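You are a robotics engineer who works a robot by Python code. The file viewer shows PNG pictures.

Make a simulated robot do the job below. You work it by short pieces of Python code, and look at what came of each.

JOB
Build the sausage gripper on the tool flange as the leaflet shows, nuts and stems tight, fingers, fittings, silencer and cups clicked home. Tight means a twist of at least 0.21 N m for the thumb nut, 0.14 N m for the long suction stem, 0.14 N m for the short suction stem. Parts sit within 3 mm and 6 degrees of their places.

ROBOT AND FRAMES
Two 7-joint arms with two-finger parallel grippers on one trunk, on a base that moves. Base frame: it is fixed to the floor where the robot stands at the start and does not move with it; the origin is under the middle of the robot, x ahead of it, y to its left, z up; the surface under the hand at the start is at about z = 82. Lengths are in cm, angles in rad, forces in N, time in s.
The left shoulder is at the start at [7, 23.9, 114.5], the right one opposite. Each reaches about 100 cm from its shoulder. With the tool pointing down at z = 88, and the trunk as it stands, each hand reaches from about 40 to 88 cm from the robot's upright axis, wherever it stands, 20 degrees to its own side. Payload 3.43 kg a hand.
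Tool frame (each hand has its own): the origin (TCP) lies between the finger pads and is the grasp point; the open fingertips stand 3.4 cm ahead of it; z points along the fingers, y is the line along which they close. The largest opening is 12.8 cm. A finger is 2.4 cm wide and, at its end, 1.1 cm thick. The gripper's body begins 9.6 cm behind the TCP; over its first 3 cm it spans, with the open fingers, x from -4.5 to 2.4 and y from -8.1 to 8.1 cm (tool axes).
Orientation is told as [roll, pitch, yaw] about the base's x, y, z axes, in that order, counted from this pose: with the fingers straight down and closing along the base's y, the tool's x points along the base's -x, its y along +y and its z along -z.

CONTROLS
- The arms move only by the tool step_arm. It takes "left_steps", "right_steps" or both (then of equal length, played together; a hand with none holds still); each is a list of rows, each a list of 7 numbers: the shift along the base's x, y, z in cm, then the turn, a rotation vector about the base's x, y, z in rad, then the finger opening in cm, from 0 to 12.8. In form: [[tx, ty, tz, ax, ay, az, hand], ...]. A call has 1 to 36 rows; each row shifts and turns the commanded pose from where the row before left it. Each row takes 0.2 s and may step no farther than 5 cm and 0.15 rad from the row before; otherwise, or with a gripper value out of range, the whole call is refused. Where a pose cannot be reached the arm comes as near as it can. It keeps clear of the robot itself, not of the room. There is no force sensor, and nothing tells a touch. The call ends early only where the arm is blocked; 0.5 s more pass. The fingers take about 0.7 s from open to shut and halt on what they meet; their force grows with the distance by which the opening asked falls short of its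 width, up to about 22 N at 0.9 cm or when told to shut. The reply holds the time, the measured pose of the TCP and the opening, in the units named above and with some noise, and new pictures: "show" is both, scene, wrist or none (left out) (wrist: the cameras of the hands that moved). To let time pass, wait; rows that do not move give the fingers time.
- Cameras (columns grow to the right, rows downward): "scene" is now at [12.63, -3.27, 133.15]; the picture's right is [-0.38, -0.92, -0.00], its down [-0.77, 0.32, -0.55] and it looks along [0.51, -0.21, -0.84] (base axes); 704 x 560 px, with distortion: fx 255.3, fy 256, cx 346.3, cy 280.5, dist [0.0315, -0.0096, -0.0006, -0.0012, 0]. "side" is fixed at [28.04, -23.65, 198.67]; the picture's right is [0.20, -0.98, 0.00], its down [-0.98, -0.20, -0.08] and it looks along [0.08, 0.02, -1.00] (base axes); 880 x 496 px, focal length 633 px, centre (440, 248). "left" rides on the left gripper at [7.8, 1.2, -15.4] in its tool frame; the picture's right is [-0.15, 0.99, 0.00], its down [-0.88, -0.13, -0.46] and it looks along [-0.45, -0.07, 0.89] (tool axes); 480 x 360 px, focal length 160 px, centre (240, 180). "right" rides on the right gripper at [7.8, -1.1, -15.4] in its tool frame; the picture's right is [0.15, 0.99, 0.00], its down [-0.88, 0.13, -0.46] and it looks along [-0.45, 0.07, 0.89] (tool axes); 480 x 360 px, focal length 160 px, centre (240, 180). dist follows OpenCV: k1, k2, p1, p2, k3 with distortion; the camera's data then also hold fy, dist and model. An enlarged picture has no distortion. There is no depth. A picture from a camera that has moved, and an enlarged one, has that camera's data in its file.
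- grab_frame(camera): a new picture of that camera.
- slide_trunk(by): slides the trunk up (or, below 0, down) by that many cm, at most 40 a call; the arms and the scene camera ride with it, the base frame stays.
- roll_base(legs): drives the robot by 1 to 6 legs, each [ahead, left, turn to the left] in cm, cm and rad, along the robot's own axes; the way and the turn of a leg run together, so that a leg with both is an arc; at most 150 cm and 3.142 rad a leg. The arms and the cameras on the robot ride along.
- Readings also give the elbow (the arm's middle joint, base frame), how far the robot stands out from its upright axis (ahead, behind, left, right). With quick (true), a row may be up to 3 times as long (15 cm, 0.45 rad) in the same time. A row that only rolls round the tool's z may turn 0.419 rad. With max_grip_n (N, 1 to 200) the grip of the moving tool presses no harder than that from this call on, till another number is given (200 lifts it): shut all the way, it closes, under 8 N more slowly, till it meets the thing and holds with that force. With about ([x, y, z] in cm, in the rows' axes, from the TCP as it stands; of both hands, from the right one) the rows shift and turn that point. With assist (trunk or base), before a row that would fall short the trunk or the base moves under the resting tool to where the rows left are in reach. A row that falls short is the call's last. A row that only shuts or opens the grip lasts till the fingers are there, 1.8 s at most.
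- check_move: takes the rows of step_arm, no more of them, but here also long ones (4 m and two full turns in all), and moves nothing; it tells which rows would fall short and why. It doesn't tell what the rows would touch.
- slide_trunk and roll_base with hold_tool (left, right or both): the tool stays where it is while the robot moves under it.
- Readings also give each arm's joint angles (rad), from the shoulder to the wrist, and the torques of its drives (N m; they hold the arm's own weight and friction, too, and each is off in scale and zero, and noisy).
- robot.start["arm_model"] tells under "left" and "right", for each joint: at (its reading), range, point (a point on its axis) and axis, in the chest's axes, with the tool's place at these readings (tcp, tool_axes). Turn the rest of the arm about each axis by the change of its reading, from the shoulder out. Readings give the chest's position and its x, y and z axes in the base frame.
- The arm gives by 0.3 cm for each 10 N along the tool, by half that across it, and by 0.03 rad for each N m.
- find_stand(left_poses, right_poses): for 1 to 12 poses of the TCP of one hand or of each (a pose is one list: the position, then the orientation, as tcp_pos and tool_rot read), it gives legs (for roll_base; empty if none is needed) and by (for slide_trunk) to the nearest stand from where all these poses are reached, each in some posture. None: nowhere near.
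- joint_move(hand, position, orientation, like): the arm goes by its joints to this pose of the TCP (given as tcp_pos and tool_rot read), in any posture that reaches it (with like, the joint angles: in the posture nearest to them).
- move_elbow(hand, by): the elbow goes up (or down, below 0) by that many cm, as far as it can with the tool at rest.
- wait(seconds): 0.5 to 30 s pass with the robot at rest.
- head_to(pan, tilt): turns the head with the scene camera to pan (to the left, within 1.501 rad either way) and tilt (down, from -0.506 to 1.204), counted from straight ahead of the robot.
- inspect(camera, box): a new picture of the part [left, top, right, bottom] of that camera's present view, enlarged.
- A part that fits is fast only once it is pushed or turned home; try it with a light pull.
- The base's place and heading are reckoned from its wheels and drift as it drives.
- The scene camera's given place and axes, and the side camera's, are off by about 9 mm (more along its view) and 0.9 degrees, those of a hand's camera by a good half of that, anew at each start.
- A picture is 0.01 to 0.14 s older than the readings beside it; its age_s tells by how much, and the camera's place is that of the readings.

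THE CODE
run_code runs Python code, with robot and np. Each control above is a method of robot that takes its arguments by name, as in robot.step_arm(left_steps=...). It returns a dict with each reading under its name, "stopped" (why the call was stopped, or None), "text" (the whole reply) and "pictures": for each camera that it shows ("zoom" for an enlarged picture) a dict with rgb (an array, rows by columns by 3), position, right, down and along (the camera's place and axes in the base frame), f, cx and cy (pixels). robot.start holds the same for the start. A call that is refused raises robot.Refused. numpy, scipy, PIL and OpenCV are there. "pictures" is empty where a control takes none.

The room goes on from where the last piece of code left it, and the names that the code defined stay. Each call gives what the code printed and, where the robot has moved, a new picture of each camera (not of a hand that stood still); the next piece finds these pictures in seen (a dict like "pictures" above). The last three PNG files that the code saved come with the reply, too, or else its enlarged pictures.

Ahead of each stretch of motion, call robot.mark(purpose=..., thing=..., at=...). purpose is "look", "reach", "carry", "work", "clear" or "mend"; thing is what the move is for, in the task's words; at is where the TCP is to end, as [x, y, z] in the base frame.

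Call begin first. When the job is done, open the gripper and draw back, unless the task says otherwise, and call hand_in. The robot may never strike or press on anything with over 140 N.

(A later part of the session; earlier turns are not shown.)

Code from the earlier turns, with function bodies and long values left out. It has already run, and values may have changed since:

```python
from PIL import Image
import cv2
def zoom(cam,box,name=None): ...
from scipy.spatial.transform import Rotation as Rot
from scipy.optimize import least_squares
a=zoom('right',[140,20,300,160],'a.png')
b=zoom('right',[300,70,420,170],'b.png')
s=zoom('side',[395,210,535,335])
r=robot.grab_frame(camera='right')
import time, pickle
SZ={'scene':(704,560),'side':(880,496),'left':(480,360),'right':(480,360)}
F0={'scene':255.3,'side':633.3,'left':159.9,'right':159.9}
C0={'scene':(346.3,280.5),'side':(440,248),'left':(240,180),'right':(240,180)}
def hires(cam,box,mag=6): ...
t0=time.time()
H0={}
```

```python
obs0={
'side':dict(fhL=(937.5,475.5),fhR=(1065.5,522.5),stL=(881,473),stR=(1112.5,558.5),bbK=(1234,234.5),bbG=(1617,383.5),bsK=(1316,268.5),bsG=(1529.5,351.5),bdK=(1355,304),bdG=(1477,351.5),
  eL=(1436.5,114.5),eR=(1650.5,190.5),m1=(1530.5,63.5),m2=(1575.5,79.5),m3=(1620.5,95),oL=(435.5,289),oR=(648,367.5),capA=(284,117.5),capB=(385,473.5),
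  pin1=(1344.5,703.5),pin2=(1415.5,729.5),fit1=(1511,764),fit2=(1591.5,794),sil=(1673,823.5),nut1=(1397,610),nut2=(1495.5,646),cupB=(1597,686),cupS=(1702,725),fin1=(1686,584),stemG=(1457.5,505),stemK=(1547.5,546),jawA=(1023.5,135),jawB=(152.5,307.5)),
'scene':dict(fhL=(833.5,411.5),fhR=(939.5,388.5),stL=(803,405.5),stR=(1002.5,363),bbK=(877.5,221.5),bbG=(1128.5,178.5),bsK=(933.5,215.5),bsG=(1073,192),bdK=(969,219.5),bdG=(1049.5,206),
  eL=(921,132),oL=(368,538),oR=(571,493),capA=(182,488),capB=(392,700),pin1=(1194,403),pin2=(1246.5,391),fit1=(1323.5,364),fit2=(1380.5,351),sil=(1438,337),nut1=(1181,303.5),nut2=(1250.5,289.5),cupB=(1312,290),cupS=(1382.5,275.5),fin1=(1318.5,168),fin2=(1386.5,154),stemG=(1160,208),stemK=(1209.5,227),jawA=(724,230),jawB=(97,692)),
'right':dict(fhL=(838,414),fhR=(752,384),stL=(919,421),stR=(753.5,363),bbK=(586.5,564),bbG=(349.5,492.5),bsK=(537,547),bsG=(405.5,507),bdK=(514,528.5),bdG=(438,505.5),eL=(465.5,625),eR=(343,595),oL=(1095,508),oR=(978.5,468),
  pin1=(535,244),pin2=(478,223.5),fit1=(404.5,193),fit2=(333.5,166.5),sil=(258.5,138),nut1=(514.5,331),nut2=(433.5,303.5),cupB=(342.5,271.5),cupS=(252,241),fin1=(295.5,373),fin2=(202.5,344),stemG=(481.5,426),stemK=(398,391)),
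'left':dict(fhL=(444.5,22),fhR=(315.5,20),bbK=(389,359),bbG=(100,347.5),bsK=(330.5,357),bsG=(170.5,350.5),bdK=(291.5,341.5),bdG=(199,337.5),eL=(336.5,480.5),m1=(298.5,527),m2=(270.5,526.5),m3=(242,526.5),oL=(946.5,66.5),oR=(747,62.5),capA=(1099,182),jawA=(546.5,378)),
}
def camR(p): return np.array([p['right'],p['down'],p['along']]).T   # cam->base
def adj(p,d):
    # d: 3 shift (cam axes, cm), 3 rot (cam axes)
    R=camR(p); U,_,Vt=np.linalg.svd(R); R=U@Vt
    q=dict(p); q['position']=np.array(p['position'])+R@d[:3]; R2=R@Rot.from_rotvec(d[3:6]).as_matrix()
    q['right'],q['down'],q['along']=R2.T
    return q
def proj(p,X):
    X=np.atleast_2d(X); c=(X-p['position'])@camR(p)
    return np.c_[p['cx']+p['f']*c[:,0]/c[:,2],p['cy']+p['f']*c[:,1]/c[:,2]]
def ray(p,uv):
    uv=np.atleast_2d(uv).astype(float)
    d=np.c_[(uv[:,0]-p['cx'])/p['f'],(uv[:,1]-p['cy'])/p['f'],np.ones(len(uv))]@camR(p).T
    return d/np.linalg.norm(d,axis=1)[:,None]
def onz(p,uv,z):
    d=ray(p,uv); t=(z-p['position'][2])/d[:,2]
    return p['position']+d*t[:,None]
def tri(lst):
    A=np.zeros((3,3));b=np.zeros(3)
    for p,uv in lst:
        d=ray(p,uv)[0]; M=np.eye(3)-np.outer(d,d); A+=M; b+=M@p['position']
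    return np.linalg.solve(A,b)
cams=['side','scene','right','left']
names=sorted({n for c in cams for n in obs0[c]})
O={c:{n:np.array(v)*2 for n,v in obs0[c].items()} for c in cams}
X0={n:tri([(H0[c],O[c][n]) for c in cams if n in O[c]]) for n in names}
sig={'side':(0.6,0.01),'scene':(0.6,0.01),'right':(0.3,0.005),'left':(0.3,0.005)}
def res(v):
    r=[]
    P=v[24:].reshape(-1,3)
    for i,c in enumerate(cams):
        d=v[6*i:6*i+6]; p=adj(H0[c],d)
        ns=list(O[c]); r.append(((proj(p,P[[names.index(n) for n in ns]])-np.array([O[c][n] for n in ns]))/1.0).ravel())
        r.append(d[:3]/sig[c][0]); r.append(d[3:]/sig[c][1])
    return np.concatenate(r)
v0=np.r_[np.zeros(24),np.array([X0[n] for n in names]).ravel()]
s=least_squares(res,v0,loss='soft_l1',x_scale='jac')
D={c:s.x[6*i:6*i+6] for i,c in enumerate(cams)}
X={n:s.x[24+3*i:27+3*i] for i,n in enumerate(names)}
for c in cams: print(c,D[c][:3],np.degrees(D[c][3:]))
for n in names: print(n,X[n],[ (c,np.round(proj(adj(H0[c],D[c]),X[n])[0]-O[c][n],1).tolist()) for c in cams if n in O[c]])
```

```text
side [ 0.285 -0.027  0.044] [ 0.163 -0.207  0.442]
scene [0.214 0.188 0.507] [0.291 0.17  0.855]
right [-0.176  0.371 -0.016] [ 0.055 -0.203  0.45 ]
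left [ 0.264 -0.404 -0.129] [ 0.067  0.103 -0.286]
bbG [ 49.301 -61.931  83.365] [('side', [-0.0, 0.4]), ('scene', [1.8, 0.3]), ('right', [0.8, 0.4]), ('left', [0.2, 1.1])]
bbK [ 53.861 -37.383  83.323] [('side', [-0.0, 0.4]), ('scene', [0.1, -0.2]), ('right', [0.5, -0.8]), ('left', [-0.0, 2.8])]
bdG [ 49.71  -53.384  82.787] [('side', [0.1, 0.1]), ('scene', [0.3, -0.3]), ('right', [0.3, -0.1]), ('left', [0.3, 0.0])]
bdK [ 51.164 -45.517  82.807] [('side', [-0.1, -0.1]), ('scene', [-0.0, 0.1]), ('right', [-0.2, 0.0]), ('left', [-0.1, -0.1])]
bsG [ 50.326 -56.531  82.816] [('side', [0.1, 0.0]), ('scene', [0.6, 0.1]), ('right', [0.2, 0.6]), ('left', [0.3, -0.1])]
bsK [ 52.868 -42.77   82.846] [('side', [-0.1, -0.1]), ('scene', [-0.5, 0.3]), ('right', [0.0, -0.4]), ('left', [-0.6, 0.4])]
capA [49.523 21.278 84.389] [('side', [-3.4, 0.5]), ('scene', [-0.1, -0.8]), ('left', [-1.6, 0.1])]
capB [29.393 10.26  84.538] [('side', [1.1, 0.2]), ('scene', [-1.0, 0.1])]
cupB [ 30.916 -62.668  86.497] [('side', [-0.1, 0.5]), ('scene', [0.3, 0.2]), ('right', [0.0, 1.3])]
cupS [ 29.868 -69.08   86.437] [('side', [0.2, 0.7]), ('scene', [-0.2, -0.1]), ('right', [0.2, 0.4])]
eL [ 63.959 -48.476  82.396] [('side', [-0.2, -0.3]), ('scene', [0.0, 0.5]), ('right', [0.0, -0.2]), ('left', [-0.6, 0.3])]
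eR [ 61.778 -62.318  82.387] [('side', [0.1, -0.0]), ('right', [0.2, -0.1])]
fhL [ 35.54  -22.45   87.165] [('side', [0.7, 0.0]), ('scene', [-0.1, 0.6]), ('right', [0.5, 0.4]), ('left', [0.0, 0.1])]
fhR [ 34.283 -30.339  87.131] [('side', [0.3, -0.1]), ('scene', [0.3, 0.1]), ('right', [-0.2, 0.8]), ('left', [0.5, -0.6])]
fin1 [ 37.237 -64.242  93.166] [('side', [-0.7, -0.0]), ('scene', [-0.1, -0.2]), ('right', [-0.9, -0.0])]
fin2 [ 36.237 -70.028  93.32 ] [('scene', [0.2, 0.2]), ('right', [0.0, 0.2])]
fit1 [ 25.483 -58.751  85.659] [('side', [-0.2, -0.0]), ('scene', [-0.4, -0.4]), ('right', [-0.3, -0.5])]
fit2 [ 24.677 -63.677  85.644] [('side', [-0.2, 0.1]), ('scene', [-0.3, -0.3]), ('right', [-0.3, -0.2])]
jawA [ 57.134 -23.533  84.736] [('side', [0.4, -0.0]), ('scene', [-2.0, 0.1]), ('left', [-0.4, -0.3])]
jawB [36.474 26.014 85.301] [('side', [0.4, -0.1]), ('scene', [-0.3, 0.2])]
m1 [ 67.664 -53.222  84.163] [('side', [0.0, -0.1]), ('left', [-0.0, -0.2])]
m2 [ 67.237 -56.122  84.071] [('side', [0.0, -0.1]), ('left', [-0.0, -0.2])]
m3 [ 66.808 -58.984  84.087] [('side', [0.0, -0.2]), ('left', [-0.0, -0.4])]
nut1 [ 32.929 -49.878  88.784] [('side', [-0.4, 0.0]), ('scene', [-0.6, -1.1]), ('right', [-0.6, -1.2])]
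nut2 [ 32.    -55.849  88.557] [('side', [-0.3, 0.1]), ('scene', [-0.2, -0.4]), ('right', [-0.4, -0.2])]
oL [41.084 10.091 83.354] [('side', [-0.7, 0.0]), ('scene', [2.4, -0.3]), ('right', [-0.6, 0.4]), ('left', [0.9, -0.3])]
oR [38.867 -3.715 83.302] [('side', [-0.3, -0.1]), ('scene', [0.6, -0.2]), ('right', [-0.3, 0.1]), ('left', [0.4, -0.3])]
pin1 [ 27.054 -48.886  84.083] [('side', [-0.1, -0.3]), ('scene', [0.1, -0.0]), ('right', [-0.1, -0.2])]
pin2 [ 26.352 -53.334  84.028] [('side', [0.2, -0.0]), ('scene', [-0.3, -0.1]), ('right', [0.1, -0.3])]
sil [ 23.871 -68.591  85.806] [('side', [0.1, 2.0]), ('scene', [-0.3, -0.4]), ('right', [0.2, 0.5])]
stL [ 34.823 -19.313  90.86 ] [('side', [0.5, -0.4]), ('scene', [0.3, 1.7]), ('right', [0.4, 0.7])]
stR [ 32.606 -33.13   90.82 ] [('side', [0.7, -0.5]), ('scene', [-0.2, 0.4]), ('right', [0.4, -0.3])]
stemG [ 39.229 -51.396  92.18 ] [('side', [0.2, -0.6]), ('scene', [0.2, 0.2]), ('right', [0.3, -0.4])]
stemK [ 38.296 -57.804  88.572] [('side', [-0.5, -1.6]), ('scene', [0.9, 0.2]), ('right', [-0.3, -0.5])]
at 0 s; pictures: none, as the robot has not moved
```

```python
V={c:adj(H0[c],D[c]) for c in cams}
def crop(p,Xc,half,out=600,marks=None,circ=None,lines=None):
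    # half in cm
    Xc=np.array(Xc,float); uv=proj(p,Xc)[0]; z=(Xc-p['position'])@p['along']; h=half*p['f']/z
    s=out/(2*h); q=dict(p); q['f']=p['f']*s; q['cx']=(p['cx']-(uv[0]-h))*s; q['cy']=(p['cy']-(uv[1]-h))*s
    M=np.array([[s,0,-(uv[0]-h)*s+0.5*s-0.5],[0,s,-(uv[1]-h)*s+0.5*s-0.5]])
    q['rgb']=cv2.warpAffine(p['rgb'],M,(out,out),flags=cv2.INTER_CUBIC)
    return q
def circle3(c,r,n=48,R=None):
    t=np.linspace(0,2*np.pi,n,endpoint=False); P=np.c_[r*np.cos(t),r*np.sin(t),0*t]
    if R is not None: P=P@R.T
    return P+np.array(c)
def draw(p,polys=(),pts=(),col=(255,0,255),im=None,closed=True):
    im=p['rgb'].copy() if im is None else im
    for P in polys:
        uv=proj(p,P)-0.5; cv2.polylines(im,[np.round(uv*16).astype(np.int32)],closed,col,1,cv2.LINE_AA,4)
    for P in pts:
        u,v=proj(p,P)[0]-0.5; u,v=int(round(u)),int(round(v)); cv2.drawMarker(im,(u,v),col,cv2.MARKER_CROSS,9,1)
    return im
def mosaic(ims,name,cols=3):
    h=max(i.shape[0] for i in ims); w=max(i.shape[1] for i in ims); rows=(len(ims)+cols-1)//cols
    M=np.zeros((rows*h,min(cols,len(ims))*w,3),np.uint8)
    for k,i in enumerate(ims): M[(k//cols)*h:(k//cols)*h+i.shape[0],(k%cols)*w:(k%cols)*w+i.shape[1]]=i
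    Image.fromarray(M).save(name)
def gam(im,g=0.6): return (255*(im/255.)**g).astype(np.uint8)
oc=(X['oL']+X['oR'])/2
mosaic([gam(crop(V[c],oc,11,700)['rgb']) for c in ['scene','right','left','side']],'a.png',2)
mosaic([gam(crop(V[c],X[n],3.5,450)['rgb']) for n in ['pin1','fit1','sil'] for c in ['scene','right','side']],'b.png',3)
mosaic([gam(crop(V[c],X[n]-[0,0,dz],h,450)['rgb']) for n,dz,h in [('nut1',3,5),('stemG',5,6),('stemK',3,5)] for c in ['scene','right','side']],'c.png',3)
```

```text
at 0 s; pictures: a.png, b.png, c.png
```

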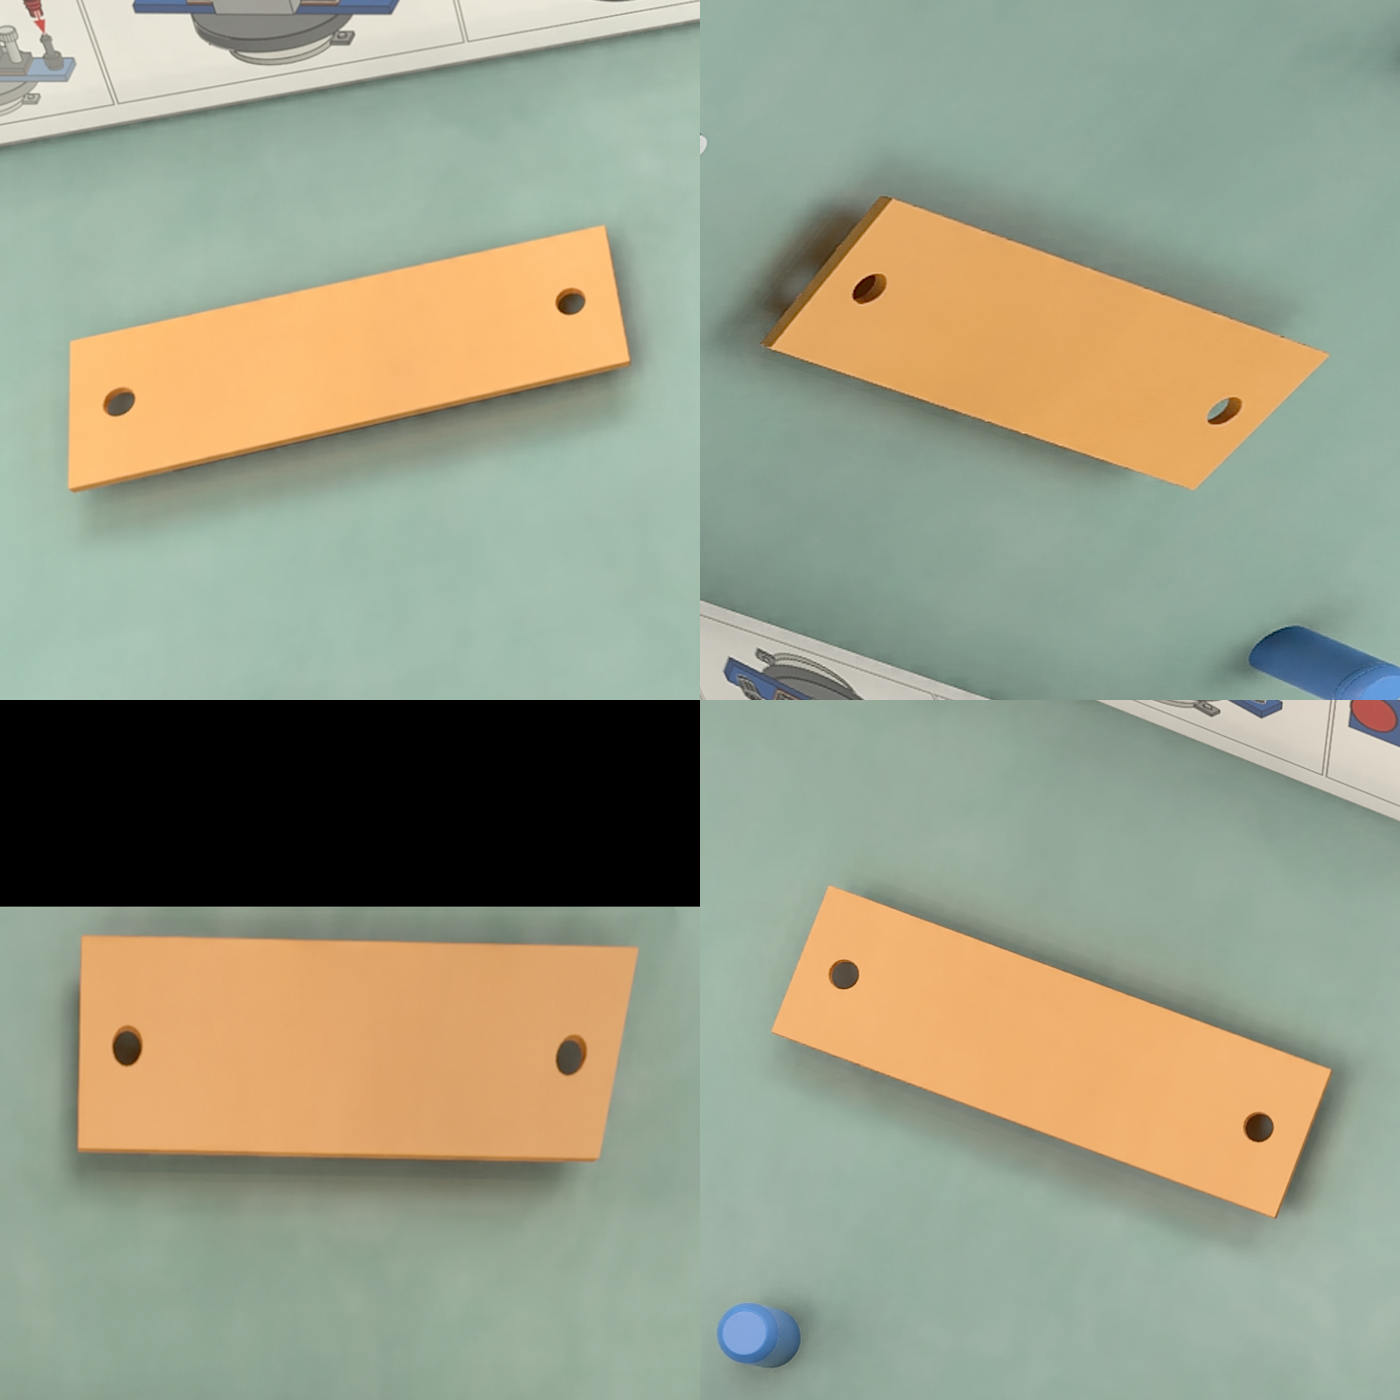

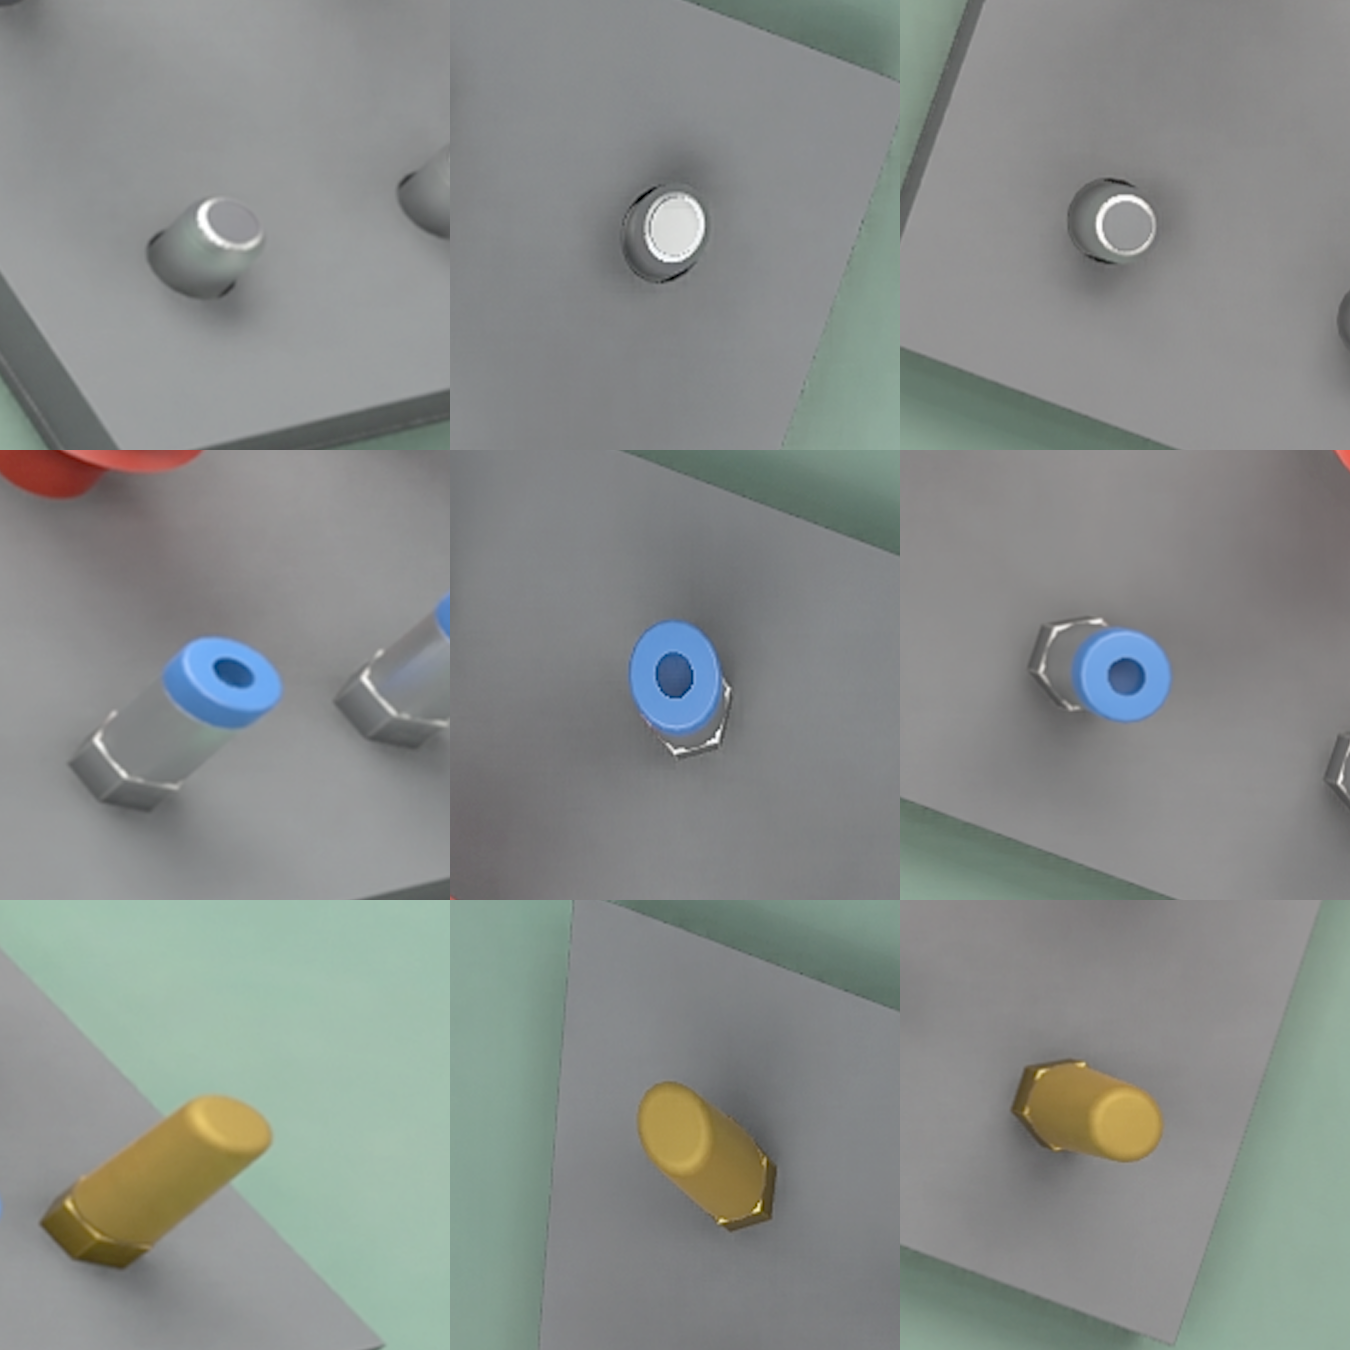

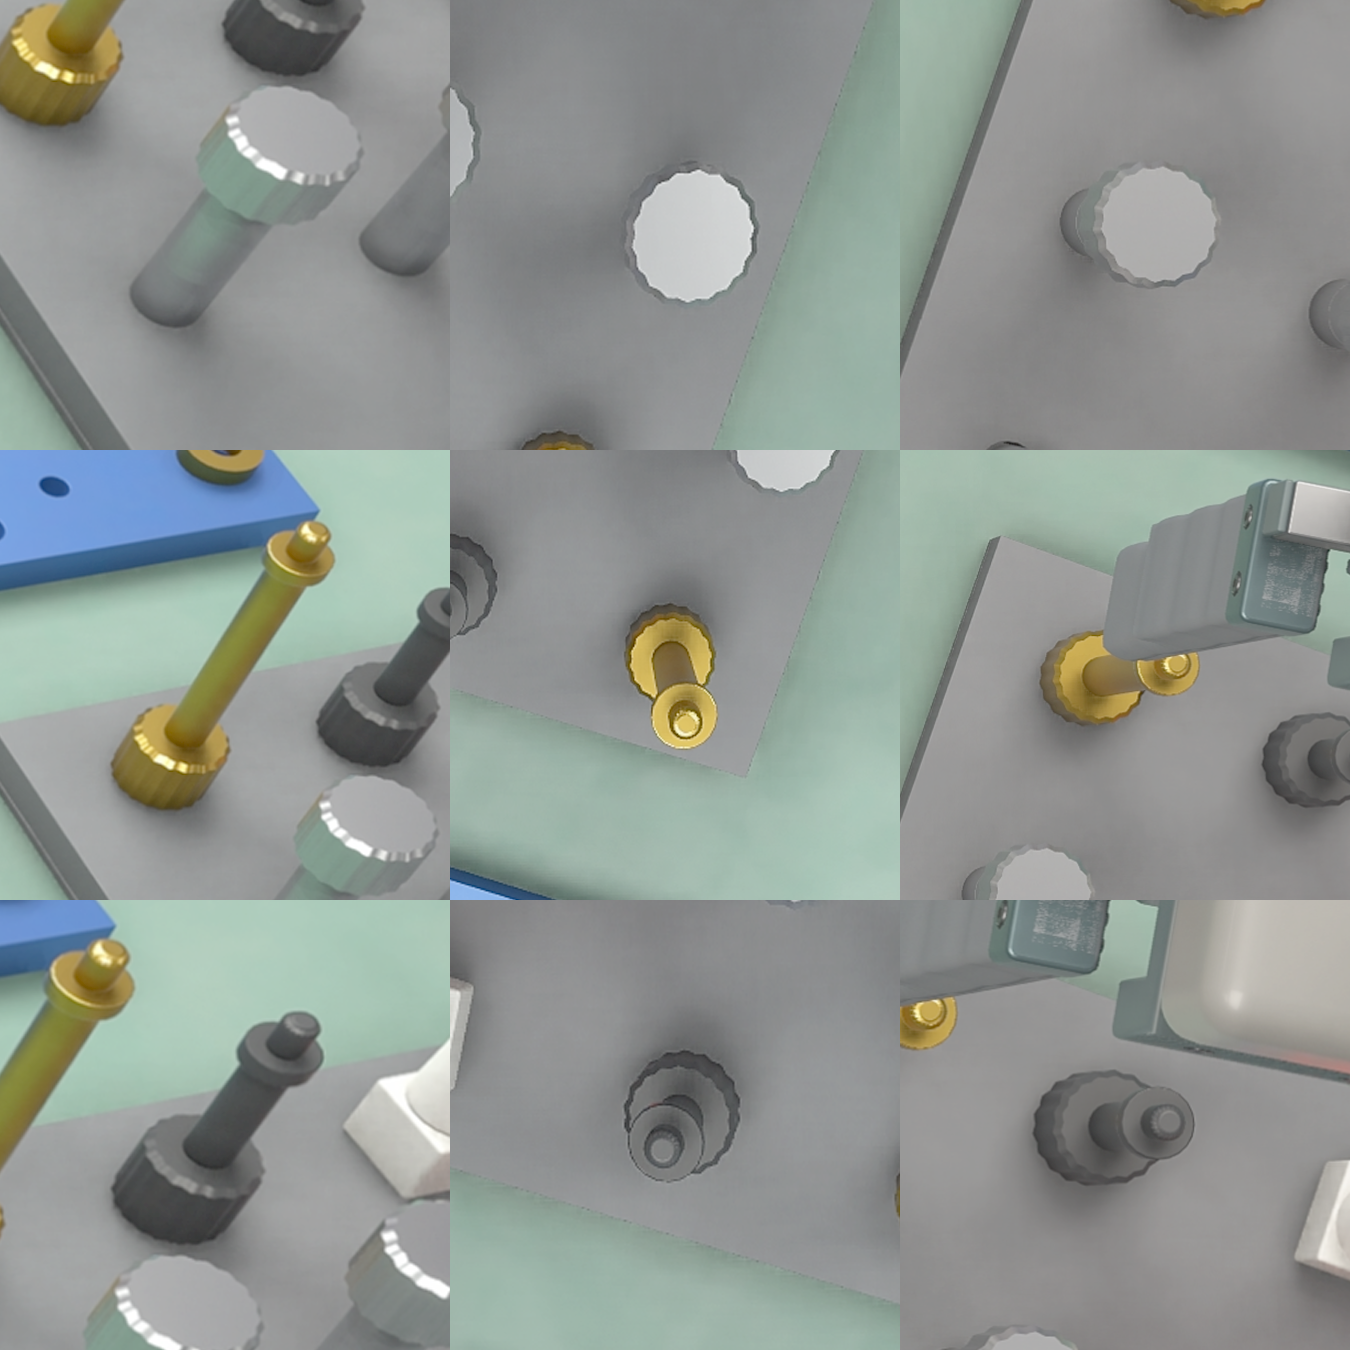

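```python
def planeview(p,org,ex,ey,xr,yr,s=60,g=0.7,grid=1.0,lab=True):
    xs=np.arange(xr[0],xr[1],1/s)+.5/s; ys=np.arange(yr[1],yr[0],-1/s)-.5/s
    XX,YY=np.meshgrid(xs,ys); P=np.array(org)+XX.reshape(-1,1)*np.array(ex)+YY.reshape(-1,1)*np.array(ey)
    uv=(proj(p,P)-0.5).astype(np.float32)
    im=gam(cv2.remap(p['rgb'],uv[:,0].reshape(XX.shape),uv[:,1].reshape(XX.shape),cv2.INTER_CUBIC),g)
    if grid:
        ov=im.copy()
        for x in np.arange(np.ceil(xr[0]/grid)*grid,xr[1],grid):
            u=int(round((x-xr[0])*s-.5)); cv2.line(ov,(u,0),(u,im.shape[0]),(255,0,255) if abs(x)<1e-6 else (255,255,0),1)
        for y in np.arange(np.ceil(yr[0]/grid)*grid,yr[1],grid):
            v=int(round((yr[1]-y)*s-.5)); cv2.line(ov,(0,v),(im.shape[1],v),(255,0,255) if abs(y)<1e-6 else (255,255,0),1)
        im=cv2.addWeighted(ov,0.4,im,0.6,0)
        if lab:
            for y in np.arange(np.ceil(yr[0]),yr[1],1):
                v=int(round((yr[1]-y)*s-.5)); cv2.putText(im,'%g'%y,(2,v-2),0,0.45,(255,255,255),1,cv2.LINE_AA)
    return im
def elev(p,xy,zr,hw=2.5,s=70,**k):
    d=np.array([xy[0],xy[1],0])-p['position']*[1,1,0]; d/=np.linalg.norm(d); ex=np.array([d[1],-d[0],0])
    return planeview(p,[xy[0],xy[1],0],ex,[0,0,1],(-hw,hw),zr,s,**k)
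mosaic([elev(V['scene'],X[n],(80.5,94.5),hw=2.3,s=70) for n in ['pin1','fit1','sil','nut1','stemG']],'a.png',5)
mosaic([elev(V['scene'],X[n],(80.5,94.5),hw=2.5,s=70) for n in ['stemK','fin1','cupB','cupS','stR']],'b.png',5)
mosaic([elev(V[c],X[n],(80,87),hw=2.5,s=70) for c,n in [('scene','capA'),('right','capA'),('scene','capB'),('scene','jawA'),('scene','jawB'),('left','capA'),('left','jawA'),('scene','bbK'),('scene','bbG'),('left','bbG')]],'c.png',5)
```

```text
at 0 s; pictures: a.png, b.png, c.png
```

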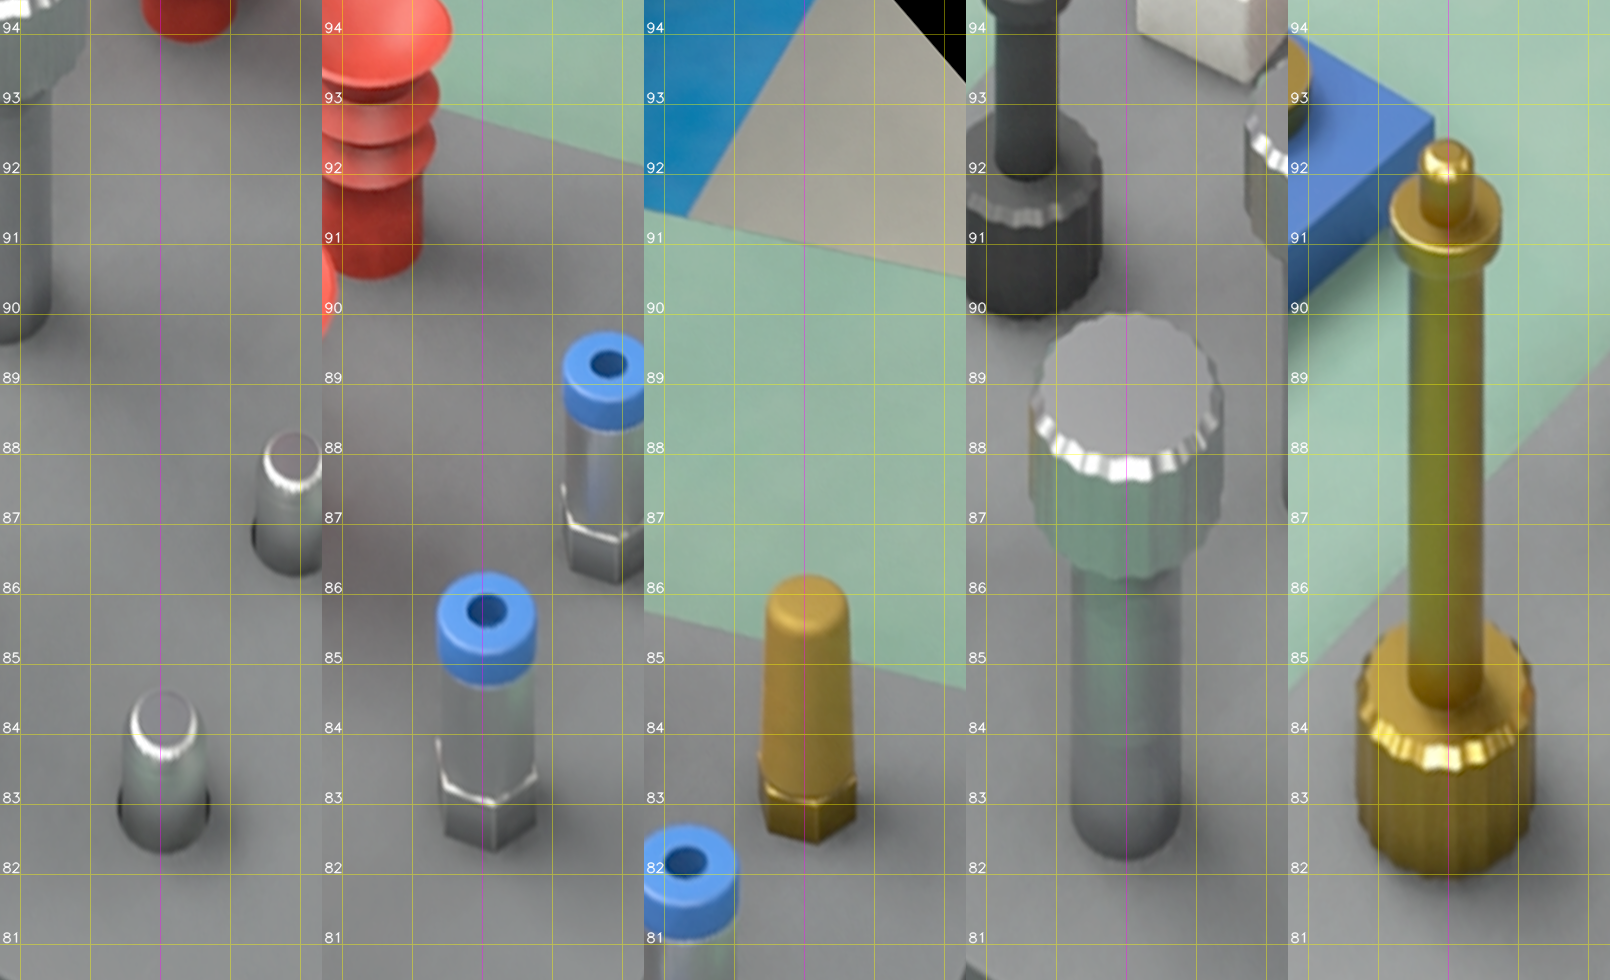

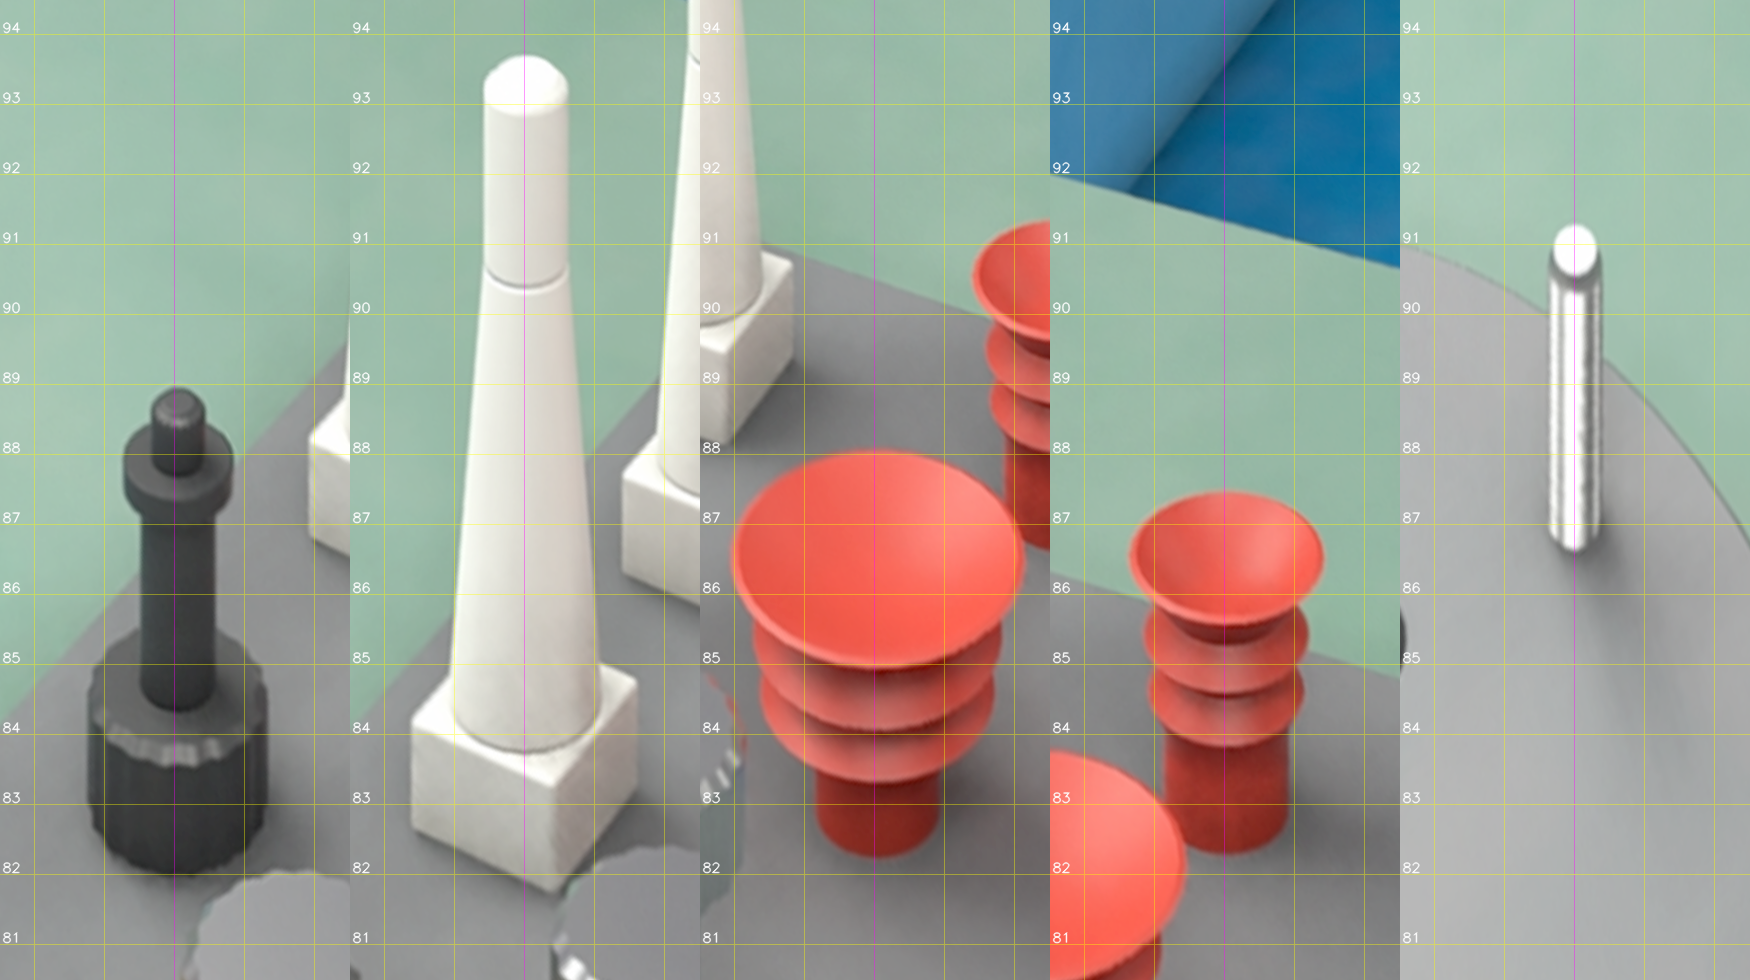

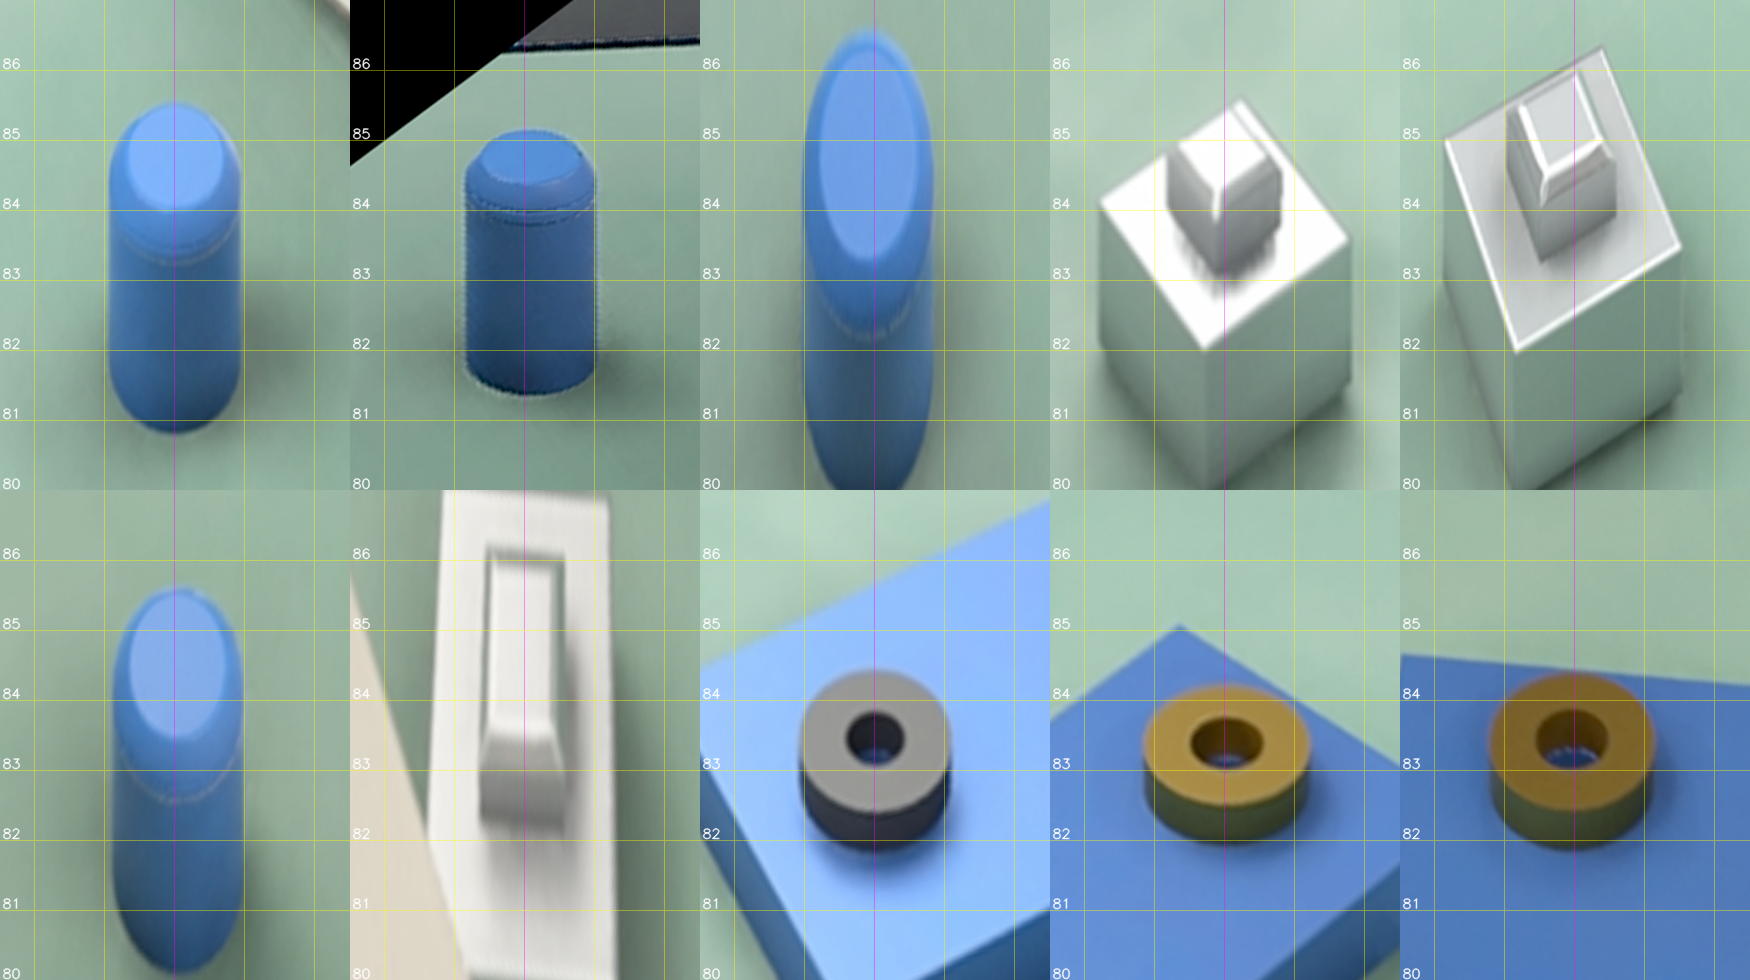

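```python
U=(X['stL']-X['stR']); U[2]=0; U/=np.linalg.norm(U); Wd=np.array([U[1],-U[0],0]); Z=np.array([0,0,1.])
print(U,Wd,np.arctan2(Wd[1],Wd[0]))
bc=(X['eL']+X['eR'])/2; print(bc)
ub=X['eL']-X['eR']; ub[2]=0; ub/=np.linalg.norm(ub); wb=np.array([ub[1],-ub[0],0]); print(np.arctan2(wb[1],wb[0]))
mosaic([crop(V[c],bc+[0,0,1.5],10,800)['rgb'] for c in ['scene','right','left','side']],'a.png',2)
Image.fromarray(gam(np.array(Image.open('a.png')),0.6)).save('a.png')
HL=adj(hires('scene',[150,0,330,160]),D['scene']); HR=adj(hires('scene',[490,0,700,190]),D['scene'])
Image.fromarray(gam(HL['rgb'])).save('b.png'); Image.fromarray(gam(HR['rgb'])).save('c.png')
```

```text
[0.158 0.987 0.   ] [ 0.987 -0.158  0.   ] -0.15906289626566966
[ 62.868 -55.397  82.392]
-0.15630332169705927
at 0 s; pictures: a.png, b.png, c.png
```

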